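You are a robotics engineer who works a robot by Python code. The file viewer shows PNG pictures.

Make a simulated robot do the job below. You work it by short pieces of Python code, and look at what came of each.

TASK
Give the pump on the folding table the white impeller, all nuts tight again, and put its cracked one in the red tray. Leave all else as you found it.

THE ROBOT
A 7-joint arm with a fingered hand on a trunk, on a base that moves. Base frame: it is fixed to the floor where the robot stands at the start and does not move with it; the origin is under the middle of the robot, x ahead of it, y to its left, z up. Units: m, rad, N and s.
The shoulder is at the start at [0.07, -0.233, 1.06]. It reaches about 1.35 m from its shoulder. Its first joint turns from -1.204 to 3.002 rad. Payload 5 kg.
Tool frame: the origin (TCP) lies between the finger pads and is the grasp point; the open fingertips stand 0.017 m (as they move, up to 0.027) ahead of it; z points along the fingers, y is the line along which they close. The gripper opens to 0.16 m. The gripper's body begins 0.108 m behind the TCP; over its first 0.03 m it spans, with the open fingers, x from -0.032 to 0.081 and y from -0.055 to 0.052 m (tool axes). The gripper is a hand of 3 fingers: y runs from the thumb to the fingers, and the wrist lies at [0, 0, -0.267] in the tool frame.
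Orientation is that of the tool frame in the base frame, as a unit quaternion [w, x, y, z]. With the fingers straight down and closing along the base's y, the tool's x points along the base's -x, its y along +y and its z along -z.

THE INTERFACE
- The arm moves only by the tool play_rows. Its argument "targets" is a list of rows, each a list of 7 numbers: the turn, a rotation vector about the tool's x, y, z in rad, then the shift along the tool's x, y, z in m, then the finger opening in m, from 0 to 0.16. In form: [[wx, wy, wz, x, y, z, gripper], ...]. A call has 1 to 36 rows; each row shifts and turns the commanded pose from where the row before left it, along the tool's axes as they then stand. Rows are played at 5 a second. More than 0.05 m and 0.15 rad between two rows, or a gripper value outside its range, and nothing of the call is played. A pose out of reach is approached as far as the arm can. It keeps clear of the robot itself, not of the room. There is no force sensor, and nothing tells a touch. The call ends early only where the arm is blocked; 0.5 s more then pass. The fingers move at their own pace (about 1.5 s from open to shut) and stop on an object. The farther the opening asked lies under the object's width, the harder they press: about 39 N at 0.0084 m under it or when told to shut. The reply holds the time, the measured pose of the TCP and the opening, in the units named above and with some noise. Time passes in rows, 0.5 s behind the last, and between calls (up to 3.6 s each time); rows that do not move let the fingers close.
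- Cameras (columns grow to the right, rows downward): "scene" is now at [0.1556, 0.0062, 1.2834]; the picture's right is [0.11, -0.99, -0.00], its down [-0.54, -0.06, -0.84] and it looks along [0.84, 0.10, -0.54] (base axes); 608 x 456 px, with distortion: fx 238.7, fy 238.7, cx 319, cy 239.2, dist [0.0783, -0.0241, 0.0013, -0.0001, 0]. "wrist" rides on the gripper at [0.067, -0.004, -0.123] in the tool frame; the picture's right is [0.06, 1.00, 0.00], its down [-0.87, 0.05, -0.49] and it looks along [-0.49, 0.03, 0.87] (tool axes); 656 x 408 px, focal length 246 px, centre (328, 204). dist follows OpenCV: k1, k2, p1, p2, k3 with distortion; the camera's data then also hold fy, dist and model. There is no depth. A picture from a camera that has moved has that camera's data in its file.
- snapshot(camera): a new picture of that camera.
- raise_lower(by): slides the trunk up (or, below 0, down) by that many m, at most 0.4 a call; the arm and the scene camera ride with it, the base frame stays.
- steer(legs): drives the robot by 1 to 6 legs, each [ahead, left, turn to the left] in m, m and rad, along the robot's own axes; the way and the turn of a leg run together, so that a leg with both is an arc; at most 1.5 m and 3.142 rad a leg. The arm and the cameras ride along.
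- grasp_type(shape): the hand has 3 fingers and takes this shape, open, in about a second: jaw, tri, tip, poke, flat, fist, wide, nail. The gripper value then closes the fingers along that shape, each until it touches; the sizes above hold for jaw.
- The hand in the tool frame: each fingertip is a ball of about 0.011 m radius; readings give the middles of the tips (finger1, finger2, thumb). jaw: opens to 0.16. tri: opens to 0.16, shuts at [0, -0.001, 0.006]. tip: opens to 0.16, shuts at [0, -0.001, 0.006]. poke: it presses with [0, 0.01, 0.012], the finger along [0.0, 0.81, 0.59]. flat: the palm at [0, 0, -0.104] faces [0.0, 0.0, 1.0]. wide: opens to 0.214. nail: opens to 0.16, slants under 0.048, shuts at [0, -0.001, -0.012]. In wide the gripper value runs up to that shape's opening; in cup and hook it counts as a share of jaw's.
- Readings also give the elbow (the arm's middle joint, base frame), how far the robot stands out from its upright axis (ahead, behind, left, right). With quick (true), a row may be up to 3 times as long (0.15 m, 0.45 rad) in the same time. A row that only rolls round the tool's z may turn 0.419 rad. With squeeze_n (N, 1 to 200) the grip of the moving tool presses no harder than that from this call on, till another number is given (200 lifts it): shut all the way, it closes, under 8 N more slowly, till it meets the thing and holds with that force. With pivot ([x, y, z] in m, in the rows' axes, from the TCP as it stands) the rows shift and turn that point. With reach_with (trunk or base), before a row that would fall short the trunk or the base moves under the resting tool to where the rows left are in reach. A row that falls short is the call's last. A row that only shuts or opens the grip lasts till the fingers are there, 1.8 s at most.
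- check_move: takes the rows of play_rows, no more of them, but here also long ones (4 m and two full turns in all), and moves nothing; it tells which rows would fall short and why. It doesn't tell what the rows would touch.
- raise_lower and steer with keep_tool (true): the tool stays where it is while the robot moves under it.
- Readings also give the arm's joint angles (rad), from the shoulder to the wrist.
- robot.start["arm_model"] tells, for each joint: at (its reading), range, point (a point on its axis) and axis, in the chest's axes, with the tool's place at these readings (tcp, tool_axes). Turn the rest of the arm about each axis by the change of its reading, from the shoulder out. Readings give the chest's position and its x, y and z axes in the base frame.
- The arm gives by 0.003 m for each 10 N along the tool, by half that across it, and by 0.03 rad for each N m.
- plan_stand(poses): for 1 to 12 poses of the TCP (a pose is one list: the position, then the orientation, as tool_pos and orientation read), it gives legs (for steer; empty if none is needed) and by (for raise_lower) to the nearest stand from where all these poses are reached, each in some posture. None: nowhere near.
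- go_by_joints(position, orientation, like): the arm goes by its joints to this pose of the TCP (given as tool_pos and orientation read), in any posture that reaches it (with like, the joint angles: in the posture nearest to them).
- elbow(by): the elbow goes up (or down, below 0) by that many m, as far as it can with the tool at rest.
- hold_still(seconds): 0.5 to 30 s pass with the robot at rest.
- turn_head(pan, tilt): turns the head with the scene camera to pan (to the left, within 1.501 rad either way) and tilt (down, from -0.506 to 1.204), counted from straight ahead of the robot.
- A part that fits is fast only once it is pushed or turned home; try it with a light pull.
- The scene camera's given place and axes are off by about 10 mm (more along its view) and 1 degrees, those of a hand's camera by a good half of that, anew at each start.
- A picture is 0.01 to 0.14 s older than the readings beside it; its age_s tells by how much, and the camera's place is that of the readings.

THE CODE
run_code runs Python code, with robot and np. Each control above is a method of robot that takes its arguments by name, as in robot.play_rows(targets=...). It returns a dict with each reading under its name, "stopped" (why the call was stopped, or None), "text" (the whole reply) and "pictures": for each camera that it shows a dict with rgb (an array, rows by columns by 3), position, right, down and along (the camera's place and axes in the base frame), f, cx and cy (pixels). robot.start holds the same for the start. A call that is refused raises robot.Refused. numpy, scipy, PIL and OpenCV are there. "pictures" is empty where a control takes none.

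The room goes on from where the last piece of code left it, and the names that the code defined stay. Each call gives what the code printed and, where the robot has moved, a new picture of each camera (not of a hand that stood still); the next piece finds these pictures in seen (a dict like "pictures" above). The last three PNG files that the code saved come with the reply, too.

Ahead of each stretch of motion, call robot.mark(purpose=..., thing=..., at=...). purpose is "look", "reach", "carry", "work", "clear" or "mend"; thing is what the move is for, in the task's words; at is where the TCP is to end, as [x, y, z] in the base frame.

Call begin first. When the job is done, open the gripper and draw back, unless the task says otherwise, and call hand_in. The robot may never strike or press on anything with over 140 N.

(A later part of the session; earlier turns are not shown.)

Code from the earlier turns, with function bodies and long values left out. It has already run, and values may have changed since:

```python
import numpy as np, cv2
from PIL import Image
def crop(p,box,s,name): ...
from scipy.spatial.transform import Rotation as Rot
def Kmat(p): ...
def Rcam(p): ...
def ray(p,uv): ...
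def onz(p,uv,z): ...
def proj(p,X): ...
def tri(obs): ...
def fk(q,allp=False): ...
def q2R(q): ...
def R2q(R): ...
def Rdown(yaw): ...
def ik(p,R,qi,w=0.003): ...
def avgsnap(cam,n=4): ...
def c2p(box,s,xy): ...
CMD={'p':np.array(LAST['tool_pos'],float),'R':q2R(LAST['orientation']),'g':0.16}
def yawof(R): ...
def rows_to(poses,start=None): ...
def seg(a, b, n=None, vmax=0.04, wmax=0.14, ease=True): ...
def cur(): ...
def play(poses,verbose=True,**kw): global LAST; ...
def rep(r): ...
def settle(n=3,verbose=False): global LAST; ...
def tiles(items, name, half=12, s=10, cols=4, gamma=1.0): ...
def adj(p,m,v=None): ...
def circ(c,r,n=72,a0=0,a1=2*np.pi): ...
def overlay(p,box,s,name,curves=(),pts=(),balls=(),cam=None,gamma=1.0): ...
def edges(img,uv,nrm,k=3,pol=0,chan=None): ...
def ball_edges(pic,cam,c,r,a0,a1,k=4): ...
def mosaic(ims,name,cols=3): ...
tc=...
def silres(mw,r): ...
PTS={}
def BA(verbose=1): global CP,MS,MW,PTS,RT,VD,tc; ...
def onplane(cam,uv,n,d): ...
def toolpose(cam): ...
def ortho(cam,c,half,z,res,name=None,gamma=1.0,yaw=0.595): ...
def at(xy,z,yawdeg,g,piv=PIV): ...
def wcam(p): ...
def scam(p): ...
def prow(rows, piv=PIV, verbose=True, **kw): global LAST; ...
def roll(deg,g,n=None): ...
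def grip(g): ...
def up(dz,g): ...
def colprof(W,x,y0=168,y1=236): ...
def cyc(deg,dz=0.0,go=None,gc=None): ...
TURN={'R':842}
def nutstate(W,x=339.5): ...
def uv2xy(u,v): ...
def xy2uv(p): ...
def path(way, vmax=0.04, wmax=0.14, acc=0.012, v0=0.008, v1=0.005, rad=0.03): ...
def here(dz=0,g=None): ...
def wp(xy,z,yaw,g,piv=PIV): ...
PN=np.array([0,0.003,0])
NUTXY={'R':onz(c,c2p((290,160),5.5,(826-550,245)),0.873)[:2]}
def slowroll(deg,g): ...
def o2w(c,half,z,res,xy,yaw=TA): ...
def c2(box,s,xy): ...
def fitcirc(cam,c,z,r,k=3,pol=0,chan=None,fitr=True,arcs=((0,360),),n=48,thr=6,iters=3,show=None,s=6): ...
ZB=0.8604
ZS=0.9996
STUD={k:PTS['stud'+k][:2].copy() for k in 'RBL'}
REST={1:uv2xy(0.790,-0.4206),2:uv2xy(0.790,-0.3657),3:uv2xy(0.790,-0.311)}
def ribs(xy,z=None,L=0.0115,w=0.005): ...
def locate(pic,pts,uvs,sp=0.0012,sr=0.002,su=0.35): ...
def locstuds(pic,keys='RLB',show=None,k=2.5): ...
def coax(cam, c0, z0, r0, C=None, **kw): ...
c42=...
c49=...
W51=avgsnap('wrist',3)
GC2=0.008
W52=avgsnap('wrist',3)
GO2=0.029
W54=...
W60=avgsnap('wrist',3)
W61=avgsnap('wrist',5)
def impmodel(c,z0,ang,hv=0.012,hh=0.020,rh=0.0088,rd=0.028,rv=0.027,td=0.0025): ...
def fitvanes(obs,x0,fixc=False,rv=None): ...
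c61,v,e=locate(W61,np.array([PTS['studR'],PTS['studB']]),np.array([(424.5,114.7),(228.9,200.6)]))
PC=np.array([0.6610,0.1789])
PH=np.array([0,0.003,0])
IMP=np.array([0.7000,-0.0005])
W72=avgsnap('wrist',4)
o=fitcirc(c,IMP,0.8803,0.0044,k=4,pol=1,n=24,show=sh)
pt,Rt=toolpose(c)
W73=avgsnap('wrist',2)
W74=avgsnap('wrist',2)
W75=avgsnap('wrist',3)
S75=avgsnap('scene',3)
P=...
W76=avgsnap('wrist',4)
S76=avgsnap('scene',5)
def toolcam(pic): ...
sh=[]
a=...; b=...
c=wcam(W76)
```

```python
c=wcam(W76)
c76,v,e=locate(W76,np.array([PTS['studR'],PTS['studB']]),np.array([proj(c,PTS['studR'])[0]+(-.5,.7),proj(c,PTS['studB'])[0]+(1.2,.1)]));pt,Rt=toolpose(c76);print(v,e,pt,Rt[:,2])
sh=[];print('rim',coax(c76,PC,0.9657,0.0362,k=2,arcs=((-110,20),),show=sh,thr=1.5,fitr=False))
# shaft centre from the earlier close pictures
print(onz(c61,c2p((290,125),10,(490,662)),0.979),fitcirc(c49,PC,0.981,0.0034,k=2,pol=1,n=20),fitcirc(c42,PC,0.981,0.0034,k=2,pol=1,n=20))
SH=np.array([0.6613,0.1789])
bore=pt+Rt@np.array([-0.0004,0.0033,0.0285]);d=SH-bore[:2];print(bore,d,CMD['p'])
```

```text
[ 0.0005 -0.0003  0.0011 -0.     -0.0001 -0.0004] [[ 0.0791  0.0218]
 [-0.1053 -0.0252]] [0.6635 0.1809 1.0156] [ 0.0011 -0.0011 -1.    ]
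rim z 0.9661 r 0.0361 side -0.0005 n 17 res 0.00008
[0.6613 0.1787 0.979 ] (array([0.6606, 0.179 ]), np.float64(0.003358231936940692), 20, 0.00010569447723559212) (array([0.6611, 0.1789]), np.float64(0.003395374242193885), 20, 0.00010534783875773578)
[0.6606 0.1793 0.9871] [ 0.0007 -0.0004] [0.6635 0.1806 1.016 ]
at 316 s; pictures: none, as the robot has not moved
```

```python
p0=CMD['p']+[0.0004,-0.0004,0];R0=CMD['R'].copy()
def vz(z,g,p=None): 
    p=p0 if p is None else p
    return (np.array([p[0],p[1],z]),R0,g)
r=play([vz(z,0.0) for z in (1.012,1.008,1.005,1.002,0.999)])
W77=avgsnap('wrist',3);S77=avgsnap('scene',3);print(toolpose(wcam(W77))[0])
mosaic([overlay(W,(280,135,400,255),4.5,None,gamma=0.9) for W in (W76,W77)]+[overlay(S77,(300,220,375,295),7,None)],'a.png',2)
```

```text
t 316.9 pos [0.6637, 0.1795, 0.9987] yaw 125.1 err mm [-0.2 -0.7 -0.3] rot mrad [-0. -4.  1.] w 0.0025 q [2.503, 0.476, -2.047, 2.145, -1.121, 0.674, 0.038] tips [[0.0148, 0.0098, 0.0058], [-0.0153, 0.0103, 0.0067], [0.0003, -0.0151, 0.0052]]
[0.6643 0.1811 0.9969]
at 317 s; pictures: scene, wrist, a.png
```

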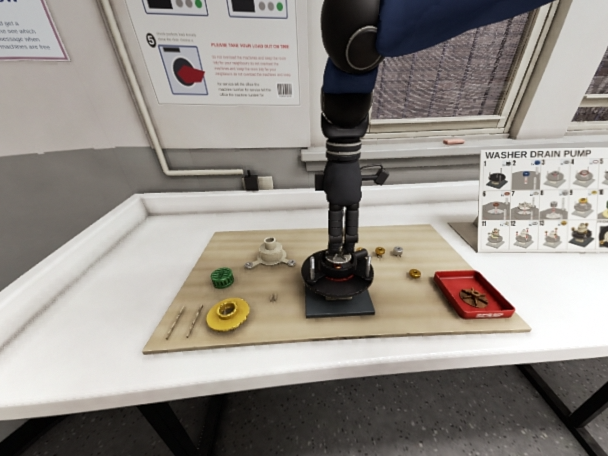

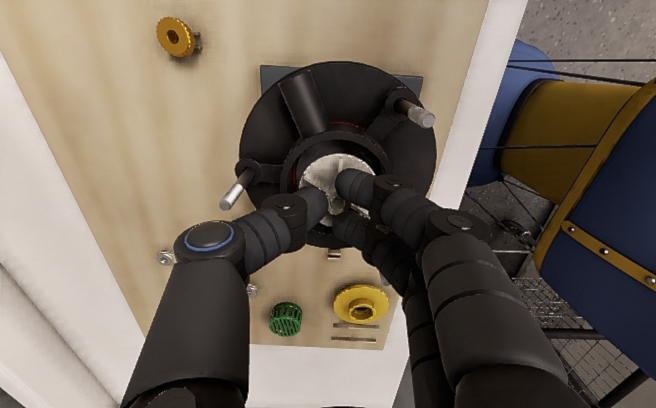

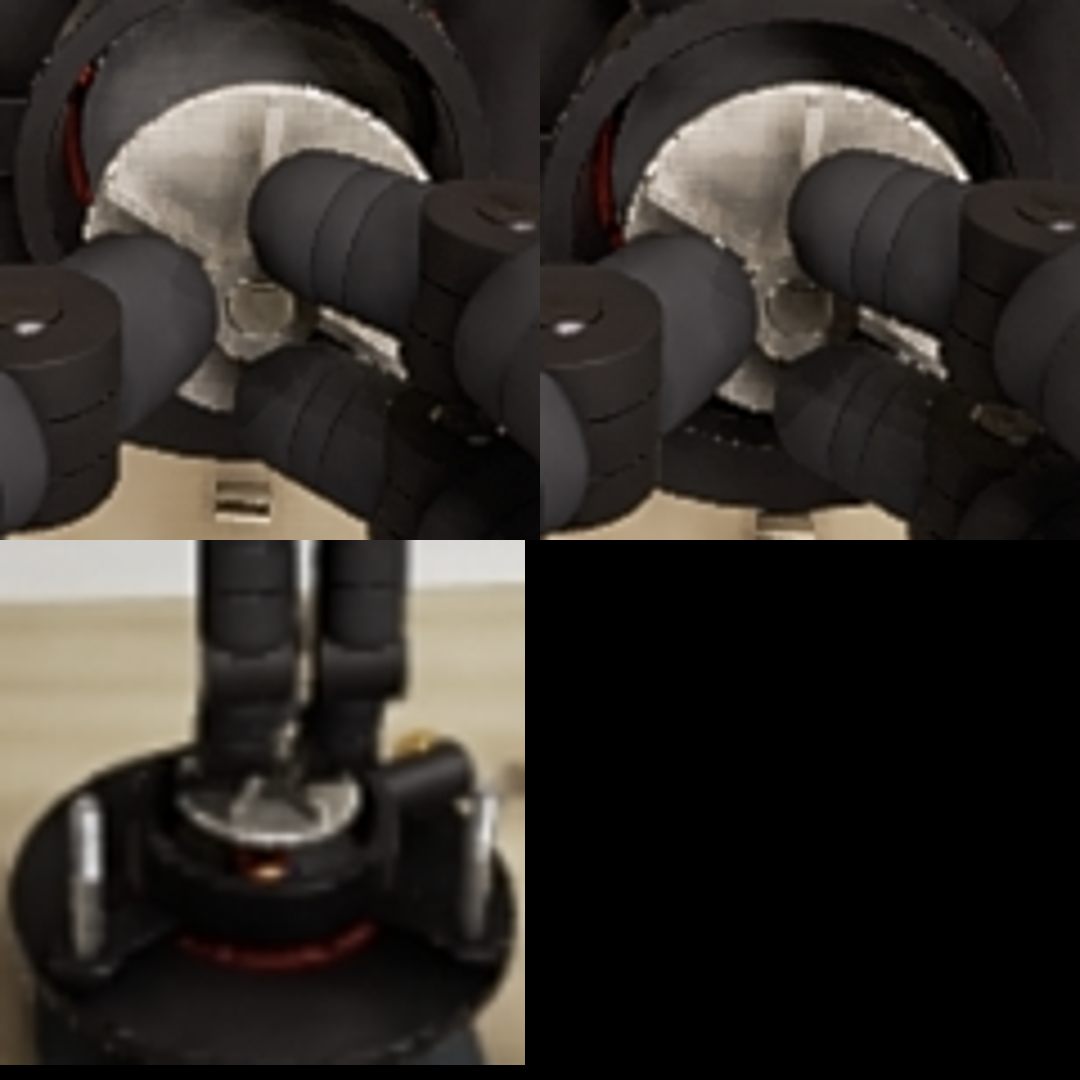

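```python
r=play([vz(z,0.0) for z in (0.9965,0.994,0.9915,0.989,0.986)])
W78=avgsnap('wrist',2);zt=toolpose(wcam(W78))[0][2];print(zt)
W79=W78
if (zt+r['tool_pos'][2])/2<0.9878:
    r=play([vz(z,0.0) for z in (0.982,0.978,0.975,0.973,0.972)])
    W79=avgsnap('wrist',3);print(toolpose(wcam(W79))[0])
mosaic([overlay(W,(280,135,400,255),4.5,None,gamma=0.9) for W in (W78,W79)],'a.png',2)
```

```text
t 318.2 pos [0.6624, 0.1808, 0.9851] yaw 125.1 err mm [-1.5  0.6 -0.9] rot mrad [-0. -4.  1.] w 0.0025 q [2.484, 0.476, -2.049, 2.155, -1.115, 0.649, 0.049] tips [[0.0148, 0.0098, 0.0058], [-0.0153, 0.0103, 0.0067], [0.0003, -0.0151, 0.0052]]
0.9850831421960076
t 319.6 pos [0.6647, 0.1811, 0.9755] yaw 125.0 err mm [0.8 0.9 3.5] rot mrad [ 2. -5. -0.] w 0.0018 q [2.475, 0.473, -2.061, 2.164, -1.1, 0.63, 0.059] tips [[0.0149, 0.0097, 0.0058], [-0.0153, 0.0103, 0.0067], [0.0001, -0.0143, 0.005]]
[0.6637 0.1817 0.974 ]
at 320 s; pictures: scene, wrist, a.png
```

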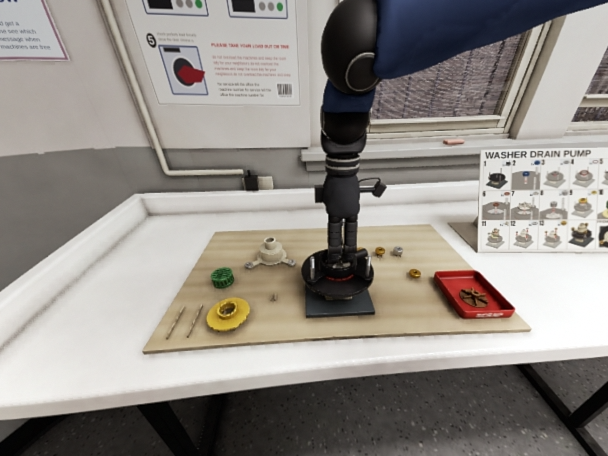

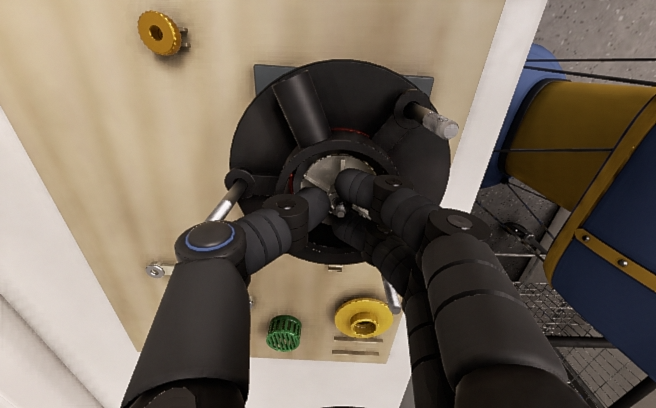

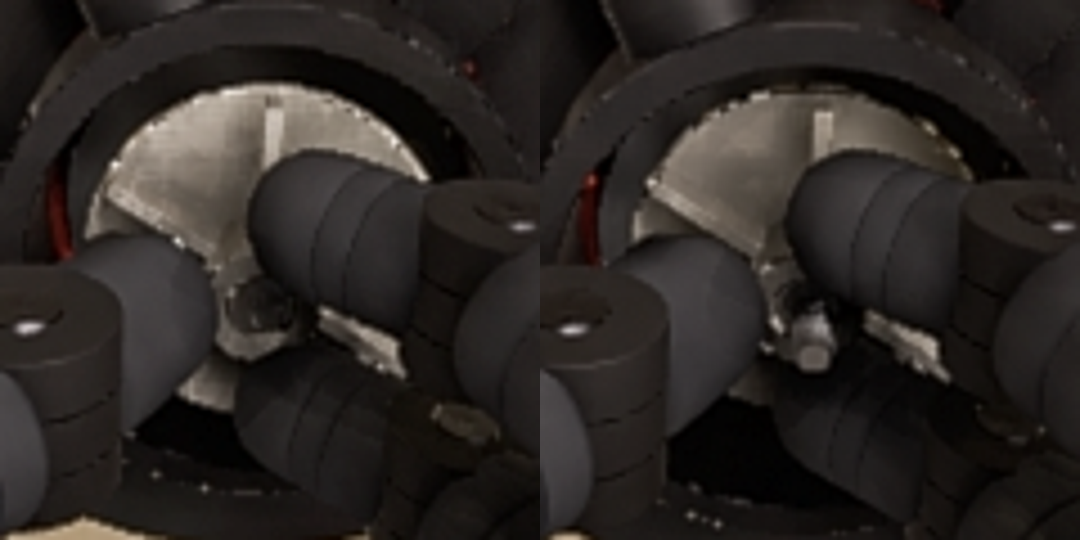

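```python
robot.mark(purpose='clear',thing='white impeller',at=[*map(float,PC),1.003])
r=play([vz(0.9745,0.0),vz(0.9745,0.018),vz(0.978,0.02),vz(0.985,0.022),vz(0.995,0.024),vz(1.003,0.026)])
W80=avgsnap('wrist',5);c=wcam(W80);print(toolpose(c)[0])
tiles([(W80,proj(c,PTS['stud'+k])[0],k) for k in 'RB'],'b.png',half=12,s=11,cols=2)
mosaic([overlay(W,(290,125,390,225),6,None,gamma=0.7) for W in (W61,W80)],'a.png',2)
```

```text
t 321.9 pos [0.663, 0.1818, 1.0041] yaw 125.1 err mm [-0.9  1.6  1.1] rot mrad [ 2. -5.  1.] w 0.025 q [2.506, 0.476, -2.042, 2.14, -1.127, 0.681, 0.035] tips [[0.0152, 0.0234, 0.0072], [-0.015, 0.0241, 0.0074], [0.0002, -0.0244, 0.0043]]
[0.6635 0.1815 1.0029]
at 322 s; pictures: scene, wrist, b.png, a.png
```

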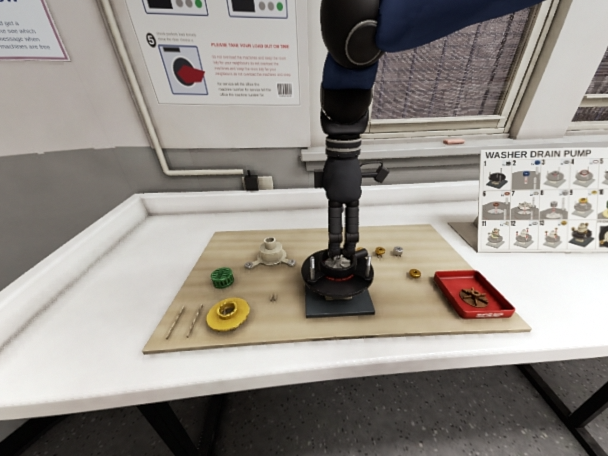

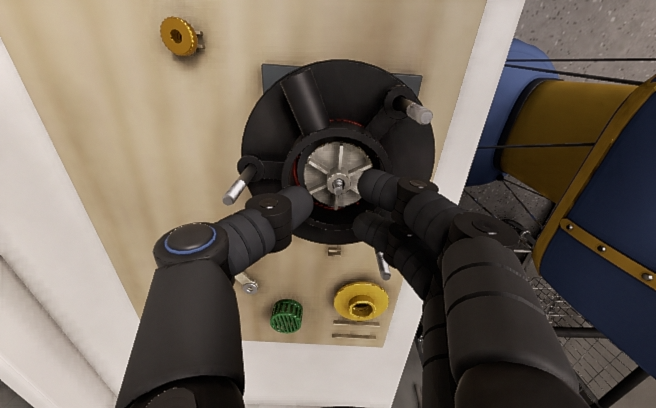

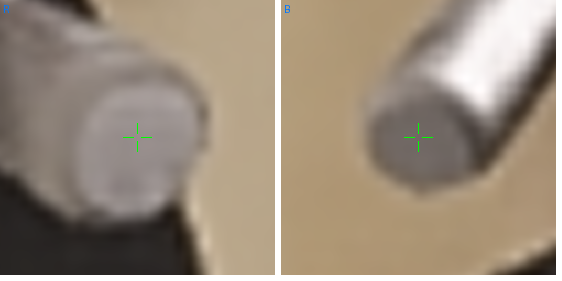

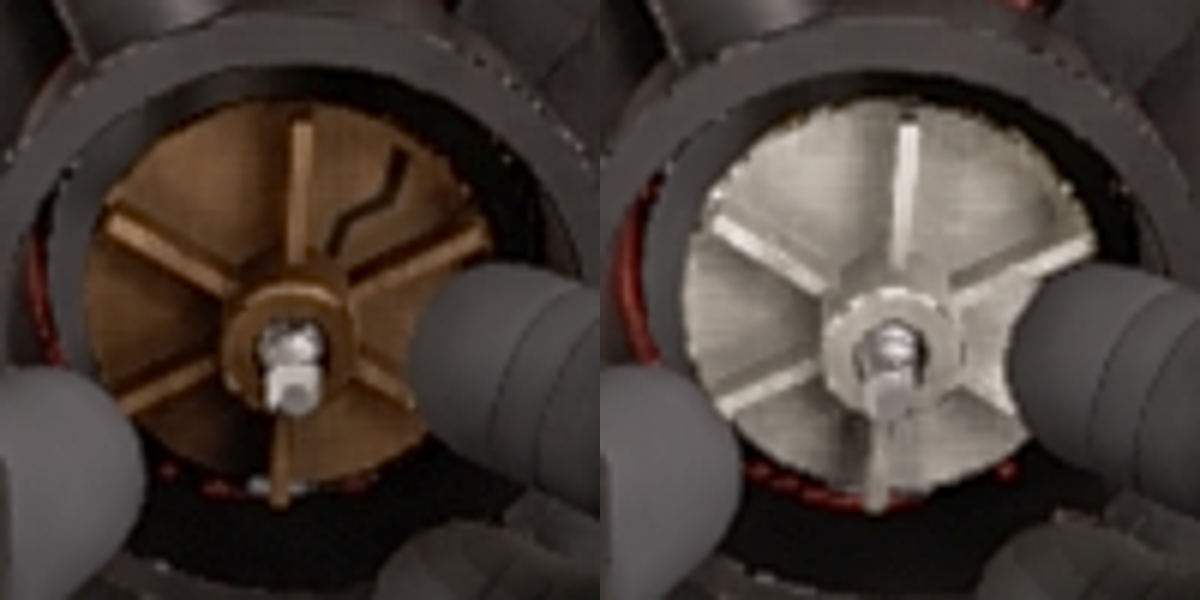

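```python
c=wcam(W60);o=fitcirc(c,REST[1],0.8872,0.0034,k=3,pol=1,n=20);print(o,xy2uv(o[0]));NUTXY['I']=o[0]
robot.mark(purpose='reach',thing='impeller nut',at=[*map(float,NUTXY['I']),0.891])
P=path([here(),here(0.04,0.03),wp(NUTXY['I'],1.04,124,0.034,PN),wp(NUTXY['I'],0.8905,124,0.034,PN)],v0=0.012,acc=0.012,v1=0.005,rad=0.03)
r=play(P)
W81=avgsnap('wrist',3);c=wcam(W81);pt,Rt=toolpose(c);print(pt)
sh=[];o=fitcirc(c,NUTXY['I'],0.8872,0.0034,k=4,pol=1,n=20,show=sh);x=Rt.T@(np.r_[o[0],0.8872]-pt);print(o,x)
mosaic([overlay(W81,(290,160,390,250),5.5,None,gamma=0.7)]+sh,'a.png',2)
```

```text
(array([0.8906, 0.0951]), np.float64(0.0034696244650541702), 20, 0.00022877788533184548) [ 0.7909 -0.4205]
t 325.0 pos [0.8943, 0.0975, 0.8902] yaw 124.1 err mm [ 1.2  0.8 -0.3] rot mrad [ 4. -2.  1.] w 0.0315 q [2.361, 0.663, -2.309, 1.925, -1.182, 0.483, -0.436] tips [[0.0151, 0.027, 0.0071], [-0.0154, 0.0267, 0.0075], [0.0007, -0.0291, 0.0045]]
[0.8937 0.0976 0.8898]
(array([0.8907, 0.0955]), np.float64(0.0035227743690315464), 20, 0.00017171161930482287) [0.0001 0.0037 0.0026]
at 325 s; pictures: scene, wrist, a.png
```

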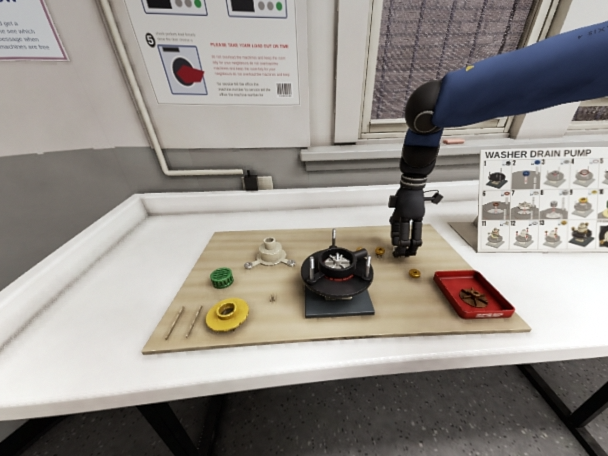

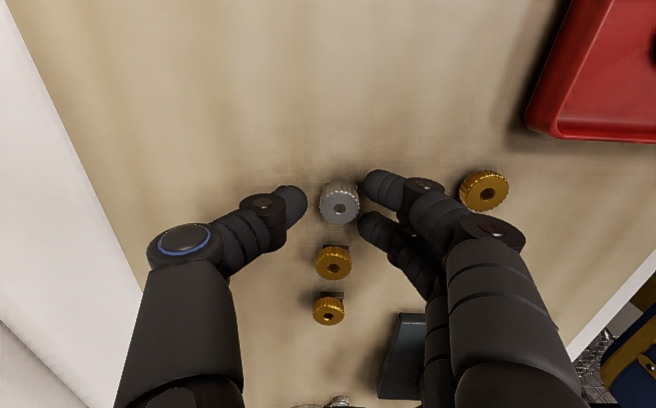

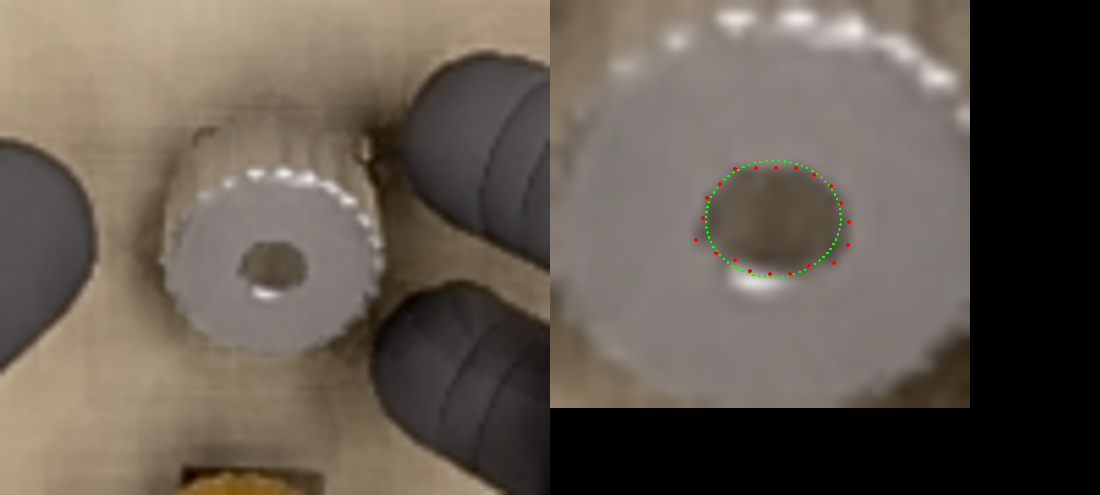

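```python
r=prow(grip(GC2),squeeze_n=10)
W82=avgsnap('wrist',2)
robot.mark(purpose='carry',thing='impeller nut',at=[*map(float,SH),0.99])
P=path([here(),here(0.155),wp(SH,1.045,125,GC2,PN),wp(SH,1.009,125,GC2,PN)],vmax=0.038,v0=0.008,acc=0.009,v1=0.005,rad=0.03)
r=play(P)
W83=avgsnap('wrist',4);S83=avgsnap('scene',4)
sh=[]
for W in (W82,W83):
    t=toolcam(W);print(fitcirc(t,(0,-0.003),-0.003,0.0034,k=3,pol=1,n=24,thr=3,show=sh),fitcirc(t,(0,-0.003),-0.0165,0.013,k=3,arcs=((-20,50),),fitr=False,n=72,thr=2,show=sh))
c=wcam(W83)
tiles([(W83,proj(c,PTS['stud'+k])[0],k) for k in 'RB'],'b.png',half=12,s=11,cols=2)
mosaic([overlay(W,(300,160,380,240),6.5,None,gamma=0.7) for W in (W82,W83)]+[overlay(S83,(300,220,375,295),7,None)]+sh[2:3],'a.png',2)
```

```text
t 326.3 pos [0.8944, 0.0975, 0.8901] yaw 124.1 err mm [ 1.3  0.8 -0.4] rot mrad [ 4. -2.  1.] w 0.0176 q [2.361, 0.663, -2.309, 1.925, -1.182, 0.483, -0.436] tips [[0.0155, 0.0164, 0.006], [-0.0153, 0.0187, 0.0065], [0.0002, -0.0195, 0.0039]]
t 329.7 pos [0.6637, 0.1813, 1.0086] yaw 125.0 err mm [-0.1  0.7 -0.4] rot mrad [-5. -4. -0.] w 0.0164 q [2.478, 0.487, -1.993, 2.131, -1.185, 0.681, 0.019] tips [[0.015, 0.017, 0.0065], [-0.0153, 0.0187, 0.0065], [-0.001, -0.019, 0.0033]]
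(array([ 0.0006, -0.0029]), np.float64(0.0034774696667322553), 24, 0.0001737184740975761) (array([-0.    , -0.0033]), 0.013, 14, 0.00012563194382098162)
(array([ 0.0003, -0.0037]), np.float64(0.003355199915571408), 24, 0.00014830498708316014) (array([ 0.0014, -0.003 ]), 0.013, 14, 0.0001784413895854495)
at 330 s; pictures: scene, wrist, b.png, a.png
```

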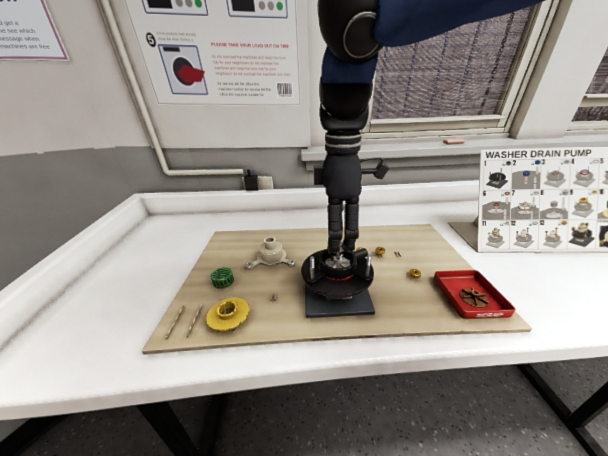

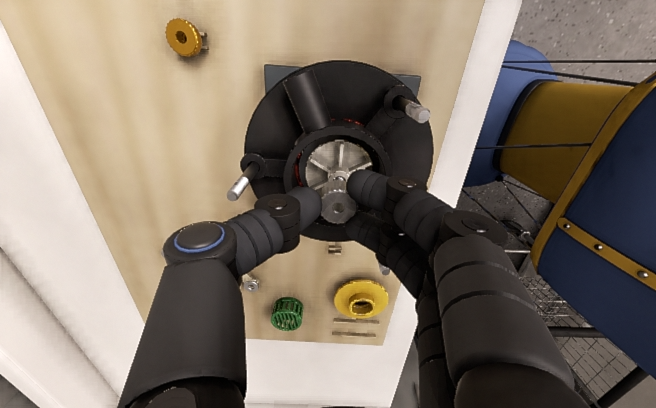

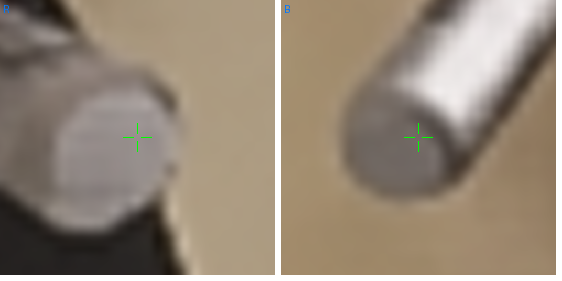

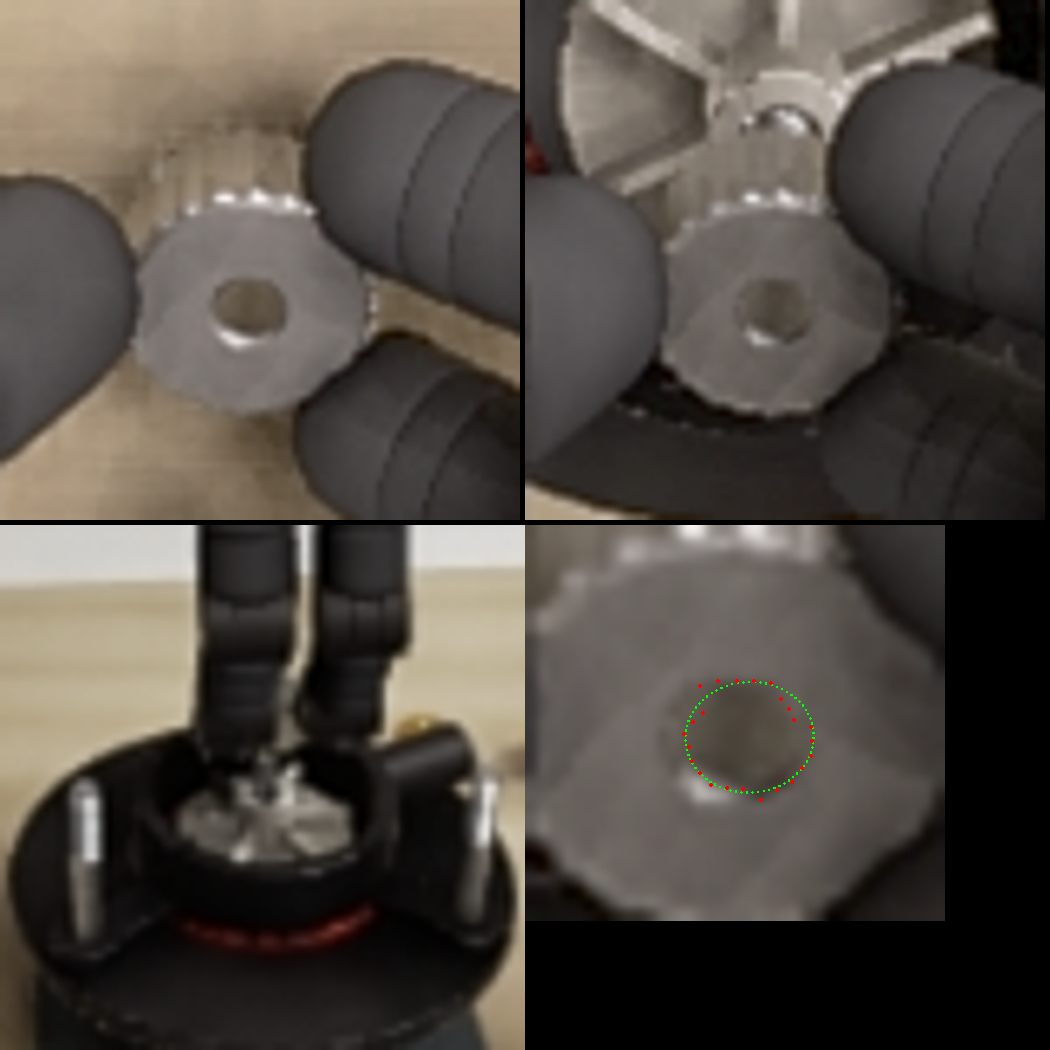

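```python
c83,v,e=locate(W83,np.array([PTS['studR'],PTS['studB']]),np.array([proj(c,PTS['studR'])[0]+(-2.0,1.3),proj(c,PTS['studB'])[0]+(-2.0,.6)]));pt,Rt=toolpose(c83);print(v,e,pt,Rt[:,2])
bore=pt+Rt@np.array([0.0003,0.0029,0.022]);d=SH-bore[:2];print(bore,d,CMD['p'])
p0=CMD['p']+np.r_[d,0];R0=CMD['R'].copy()
r=play([vz(z,GC2) for z in (1.006,1.003,1.0,0.997,0.994)])
W84=avgsnap('wrist',3);print(toolpose(wcam(W84))[0])
mosaic([overlay(W,(300,160,380,240),6.5,None,gamma=0.7) for W in (W83,W84)],'a.png',2)
```

```text
[-0.0005 -0.001  -0.0003 -0.0001  0.0001  0.0014] [[-0.0468 -0.158 ]
 [ 0.1124  0.1602]] [0.6642 0.1817 1.0088] [ 0.0037 -0.0009 -1.    ]
[0.6621 0.1798 0.9868] [-0.0008 -0.0009] [0.6638 0.1806 1.009 ]
t 330.9 pos [0.6626, 0.1806, 0.9933] yaw 125.0 err mm [-0.3  0.9 -0.7] rot mrad [-3. -5. -0.] w 0.0164 q [2.457, 0.49, -1.993, 2.149, -1.176, 0.653, 0.035] tips [[0.015, 0.017, 0.0065], [-0.0153, 0.0187, 0.0065], [-0.001, -0.019, 0.0033]]
[0.6633 0.1806 0.9932]
at 331 s; pictures: scene, wrist, a.png
```

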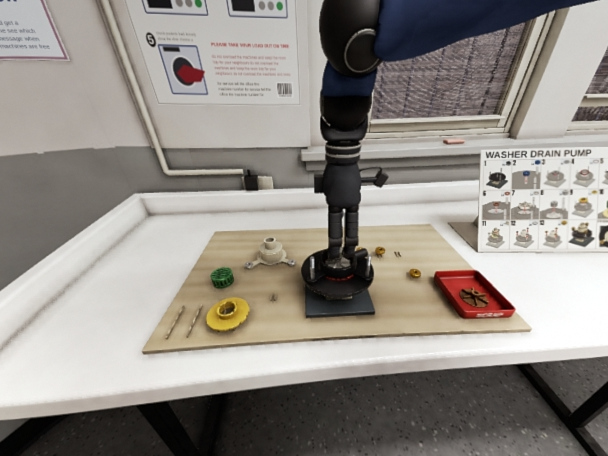

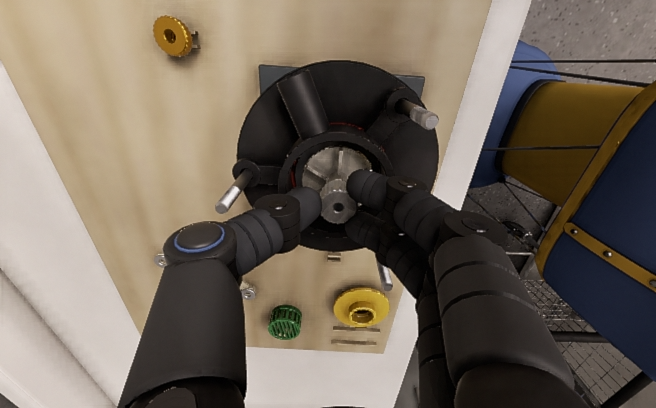

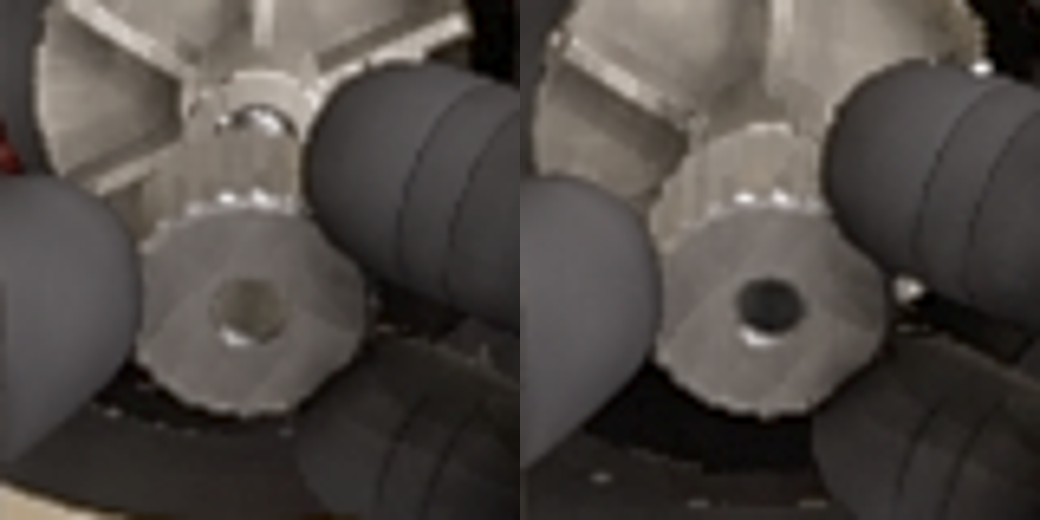

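```python
r=play([vz(z,GC2) for z in (0.991,0.9885,0.9865)])
W85=avgsnap('wrist',2);print(toolpose(wcam(W85))[0])
robot.mark(purpose='work',thing='impeller nut',at=[*map(float,SH),0.985])
r=prow([[0,0,0.14,0,0,0.0002,GC2]]*3+roll(-160+np.degrees(0.42),GC2),piv=PN,squeeze_n=14);TURN['I']=160
W86=avgsnap('wrist',2);print(toolpose(wcam(W86))[0])
mosaic([overlay(W,(300,160,380,240),6.5,None,gamma=0.7) for W in (W85,W86)],'a.png',2)
```

```text
t 331.8 pos [0.6643, 0.1803, 0.9885] yaw 125.0 err mm [1.4 0.6 2. ] rot mrad [-3. -5. -0.] w 0.0164 q [2.449, 0.49, -1.993, 2.15, -1.175, 0.642, 0.038] tips [[0.015, 0.017, 0.0065], [-0.0152, 0.0176, 0.006], [-0.001, -0.019, 0.0033]]
[0.6633 0.1807 0.9887]
t 334.2 pos [0.6576, 0.1765, 0.9876] yaw -34.8 err mm [-1.2  0.9  1.7] rot mrad [-1. -4.  3.] w 0.0165 q [2.335, 0.531, -1.841, 2.157, -1.318, 0.613, 2.819] tips [[0.015, 0.017, 0.0065], [-0.0152, 0.0176, 0.006], [-0.0004, -0.0178, 0.0041]]
[0.659  0.1762 0.9865]
at 334 s; pictures: scene, wrist, a.png
```

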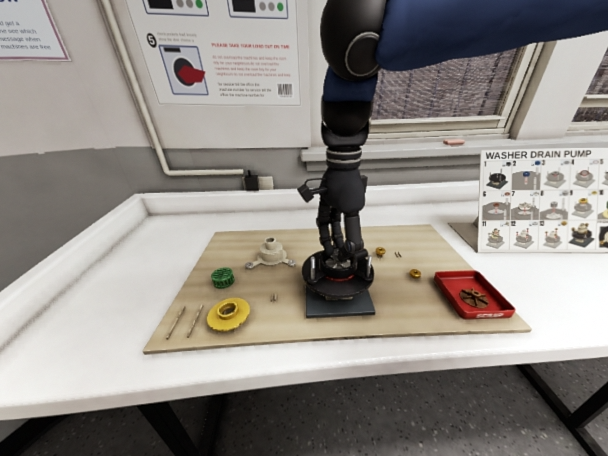

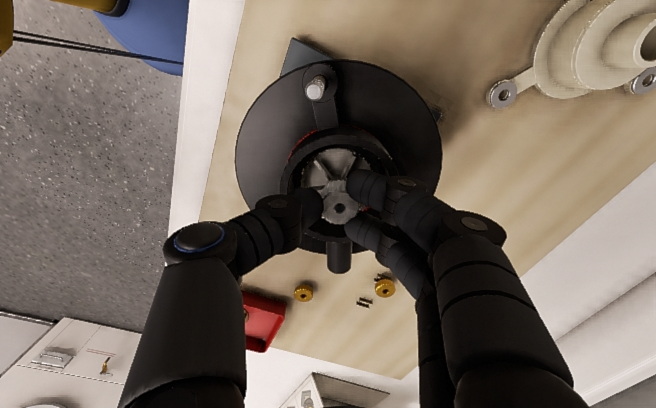

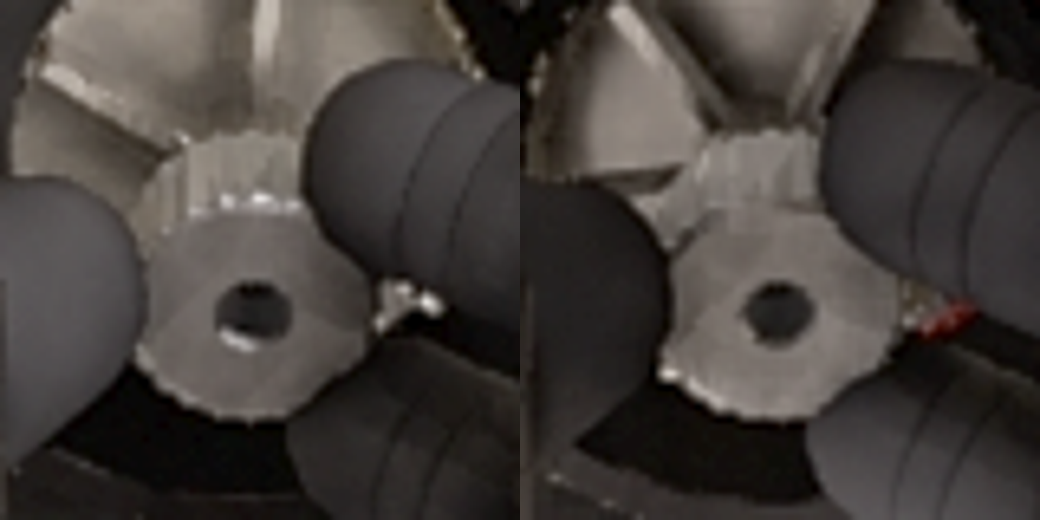

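```python
ims=[]
for k in range(2):
    r=prow(grip(GO2)+(up(0.001,GO2) if k else [])+roll(320,GO2)+up(0.0,GO2)+grip(GC2),piv=PN,squeeze_n=16)
    r=prow(up(-0.001,GC2)+roll(-320,GC2),piv=PN);TURN['I']+=320
    W=avgsnap('wrist',2);print(toolpose(wcam(W))[0]);ims.append(overlay(W,(300,160,380,240),6.5,None,gamma=0.7))
    if r['stopped']: break
W87=W
mosaic(ims,'a.png',2)
```

```text
t 339.8 pos [0.6577, 0.1781, 0.9848] yaw -75.5 err mm [ 0.1  0.8 -1.1] rot mrad [-0.  3. -8.] w 0.0142 q [2.578, 0.435, -2.168, 2.175, -0.974, 0.675, -2.7] tips [[0.0145, 0.0186, 0.006], [-0.0147, 0.0174, 0.0059], [-0.0002, -0.0186, 0.0049]]
t 343.4 pos [0.6584, 0.175, 0.9844] yaw -35.4 err mm [-0.4 -0.6 -0.5] rot mrad [ 4. -1. -7.] w 0.0148 q [2.335, 0.532, -1.847, 2.162, -1.309, 0.604, 2.833] tips [[0.0145, 0.0186, 0.006], [-0.0145, 0.016, 0.0063], [0.0006, -0.0182, 0.0038]]
[0.6613 0.1746 0.9839]
t 349.3 pos [0.658, 0.1781, 0.9851] yaw -75.1 err mm [ 0.4  0.8 -0.8] rot mrad [ 0. -3. -2.] w 0.016 q [2.62, 0.408, -2.224, 2.18, -0.908, 0.682, -2.691] tips [[0.0145, 0.0186, 0.006], [-0.0145, 0.016, 0.0063], [-0.0005, -0.0201, 0.0047]]
t 353.1 pos [0.6586, 0.1763, 0.9834] yaw -35.3 err mm [-0.2  0.7 -1.5] rot mrad [ 1. -4. -5.] w 0.0158 q [2.346, 0.529, -1.859, 2.164, -1.297, 0.607, 2.833] tips [[0.0145, 0.0186, 0.006], [-0.0153, 0.0171, 0.0066], [0.0001, -0.0176, 0.004]]
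[0.661  0.1747 0.9843]
at 353 s; pictures: scene, wrist, a.png
```

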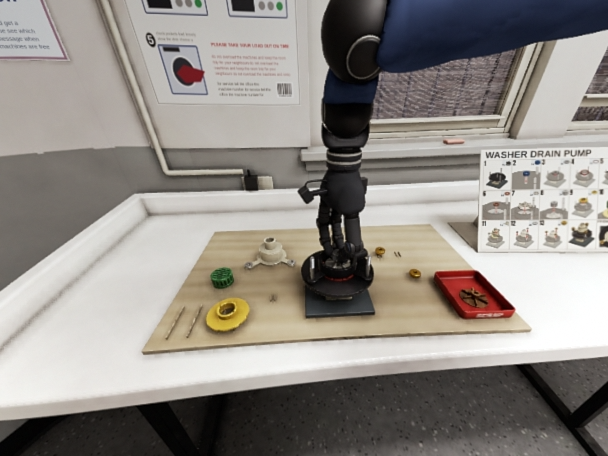

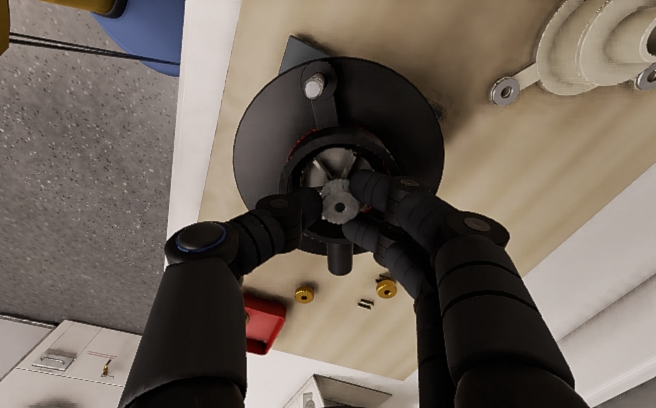

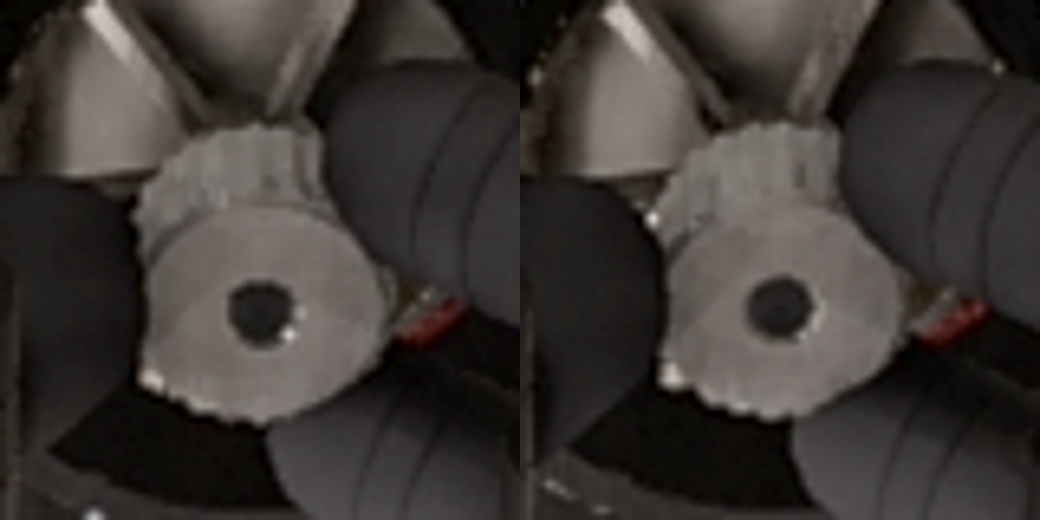

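```python
r=prow(grip(GO2)+up(0.001,GO2)+roll(320,GO2)+up(0.0,GO2)+grip(GC2),piv=PN,squeeze_n=25)
def twist(r):
    a=Rot.from_matrix(q2R(r['orientation'])@CMD['R'].T).as_rotvec()[2]
    p=r['pictures']['wrist'] if 'wrist' in r['pictures'] else robot.snapshot(camera='wrist')['pictures']['wrist']
    b=Rot.from_matrix(toolpose(wcam(p))[1]@CMD['R'].T).as_rotvec()[2]
    return round(a*1e3,1),round(b*1e3,1)
ims=[];print(twist(r))
for dg,n in ((144,6),(60,5),(60,5),(56,5)):
    r=prow(roll(-dg,GC2,n),piv=PN);TURN['I']+=dg;tw=twist(r);print(TURN['I'],tw)
    W=avgsnap('wrist',2);ims.append(overlay(W,(300,160,380,240),6.5,None,gamma=0.7))
    if r['stopped'] or np.mean(tw)>10: break
W88=W
mosaic(ims,'a.png',2)
```

```text
t 358.8 pos [0.6579, 0.1766, 0.984] yaw -75.0 err mm [ 0.3 -0.7 -1.9] rot mrad [ 0. -3. -1.] w 0.0204 q [2.635, 0.4, -2.246, 2.178, -0.881, 0.689, -2.69] tips [[0.0152, 0.0203, 0.0057], [-0.0153, 0.0171, 0.0066], [-0.0001, -0.02, 0.0041]]
(np.float64(-0.8), np.float64(-0.3))
t 360.7 pos [0.6604, 0.1829, 0.9841] yaw 140.7 err mm [-2.   2.5 -1.8] rot mrad [-3. -3. -5.] w 0.0184 q [2.435, 0.489, -1.986, 2.152, -1.178, 0.639, -0.232] tips [[0.0147, 0.0177, 0.0058], [-0.0153, 0.0154, 0.0051], [-0.0005, -0.0175, 0.003]]
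944 (np.float64(-4.6), np.float64(-4.8))
t 362.1 pos [0.6628, 0.1804, 0.9852] yaw 80.8 err mm [-0.7  2.8 -0.7] rot mrad [-0. -3. -4.] w 0.0185 q [2.386, 0.513, -1.92, 2.15, -1.248, 0.621, 0.801] tips [[0.0147, 0.0177, 0.0058], [-0.0153, 0.0154, 0.0051], [-0.0005, -0.0175, 0.003]]
1004 (np.float64(-4.3), np.float64(-4.4))
t 363.5 pos [0.6623, 0.1768, 0.9835] yaw 20.9 err mm [ 0.7  1.6 -2.4] rot mrad [ 1. -8. -2.] w 0.0188 q [2.398, 0.517, -1.929, 2.162, -1.237, 0.62, 1.854] tips [[0.0152, 0.0185, 0.005], [-0.0153, 0.0154, 0.0051], [-0.0005, -0.0175, 0.003]]
1064 (np.float64(-2.3), np.float64(-0.6))
t 365.0 pos [0.66, 0.1753, 0.9843] yaw -35.3 err mm [ 1.2 -0.3 -1.6] rot mrad [ 0. -6. -5.] w 0.0183 q [2.4, 0.513, -1.925, 2.166, -1.236, 0.623, 2.841] tips [[0.0151, 0.0183, 0.0053], [-0.0153, 0.0154, 0.0051], [-0.0005, -0.0175, 0.003]]
1120 (np.float64(-4.8), np.float64(-4.3))
at 365 s; pictures: scene, wrist, a.png
```

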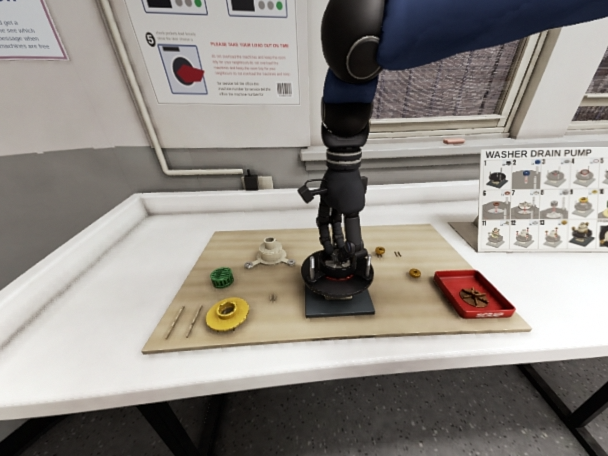

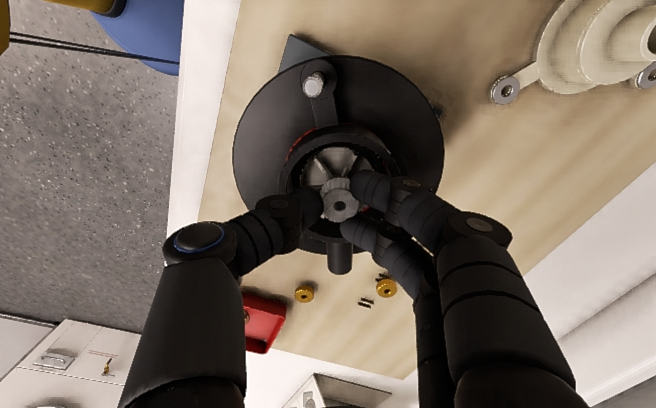

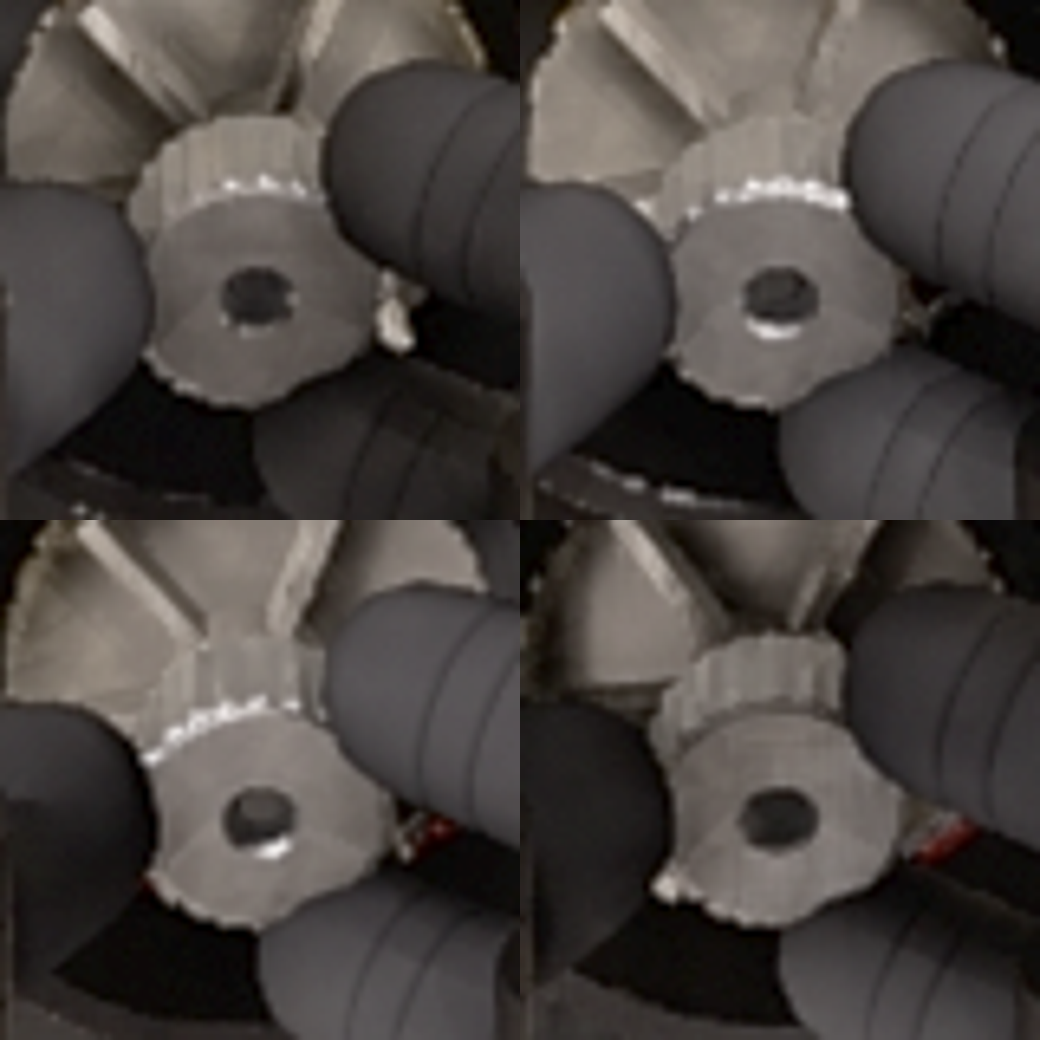

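```python
W88=avgsnap('wrist',8)
def nutheight(W,show=None):
    c=wcam(W)
    o=fitcirc(c,STUD['L'],ZS,0.0036,k=3,fitr=False,n=24,thr=3,show=show)
    rim=fitcirc(c,PC,0.966,0.0362,k=3,arcs=((-75,5),(105,185)),n=90,thr=1.0,show=show)
    disc=fitcirc(c,PC,0.9335,0.082,k=4,arcs=((55,120),(175,235)),n=120,thr=3,show=show)
    bore=fitcirc(c,PC,0.981,0.0034,k=3,pol=1,n=24,thr=3,show=show)
    pt,Rt=toolpose(c)
    print('stud',o[0],'rim',rim[0],round(rim[1],4),'disc',disc[0],round(disc[1],4),'bore',bore[0],round(bore[1],4))
    ex=Rt[:2,0]
    print('   along tool x: bore-stud %.4f bore-rim %.4f bore-disc %.4f'%((bore[0]-o[0])@ex,(bore[0]-rim[0])@ex,(bore[0]-disc[0])@ex),'z',pt[2])
sh=[]
for W in (W51,W54,W86,W87,W88): nutheight(W,sh if W in (W51,) or W is W88 else None) if False else nutheight(W,sh if (W is W51 or W is W88) else None)
mosaic(sh,'a.png',4)
def enh(W,box,s,lo,hi):
    a=np.clip((W['rgb'].astype(float)-lo)/(hi-lo),0,1)*255;im=Image.fromarray(a.astype(np.uint8)).crop(box);return im.resize((im.width*s,im.height*s),Image.BICUBIC)
mosaic([enh(W,(326,193,352,219),14,15,110) for W in (W51,W52,W54,W86,W87,W88)],'b.png',3)
```

```text
stud [0.5953 0.2037] rim [0.6611 0.1796] 0.0361 disc [0.6617 0.1792] 0.0821 bore [0.6613 0.1796] 0.0037
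   along tool x: bore-stud -0.0678 bore-rim -0.0002 bore-disc 0.0006 z 0.9846550978384098
stud [0.5964 0.2034] rim [0.6626 0.179 ] 0.0364 disc [0.6632 0.1786] 0.0824 bore [0.6631 0.1788] 0.0037
   along tool x: bore-stud -0.0687 bore-rim -0.0006 bore-disc 0.0001 z 0.9859448868959527
stud [0.5964 0.2035] rim [0.6618 0.1799] 0.0362 disc [0.6616 0.1789] 0.0819 bore [0.6626 0.1786] 0.0036
   along tool x: bore-stud -0.0685 bore-rim -0.0013 bore-disc -0.0009 z 0.9864608385504313
stud [0.5965 0.2033] rim [0.6633 0.1786] 0.0364 disc [0.6632 0.1778] 0.0826 bore [0.6629 0.178 ] 0.0034
   along tool x: bore-stud -0.0689 bore-rim -0.0001 bore-disc 0.0003 z 0.9843467394941945
stud [0.5957 0.2038] rim [0.6615 0.18  ] 0.0362 disc [0.6613 0.1787] 0.0822 bore [0.6608 0.1791] 0.0038
   along tool x: bore-stud -0.0675 bore-rim 0.0001 bore-disc 0.0006 z 0.9834021884963858
at 365 s; pictures: b.png
```

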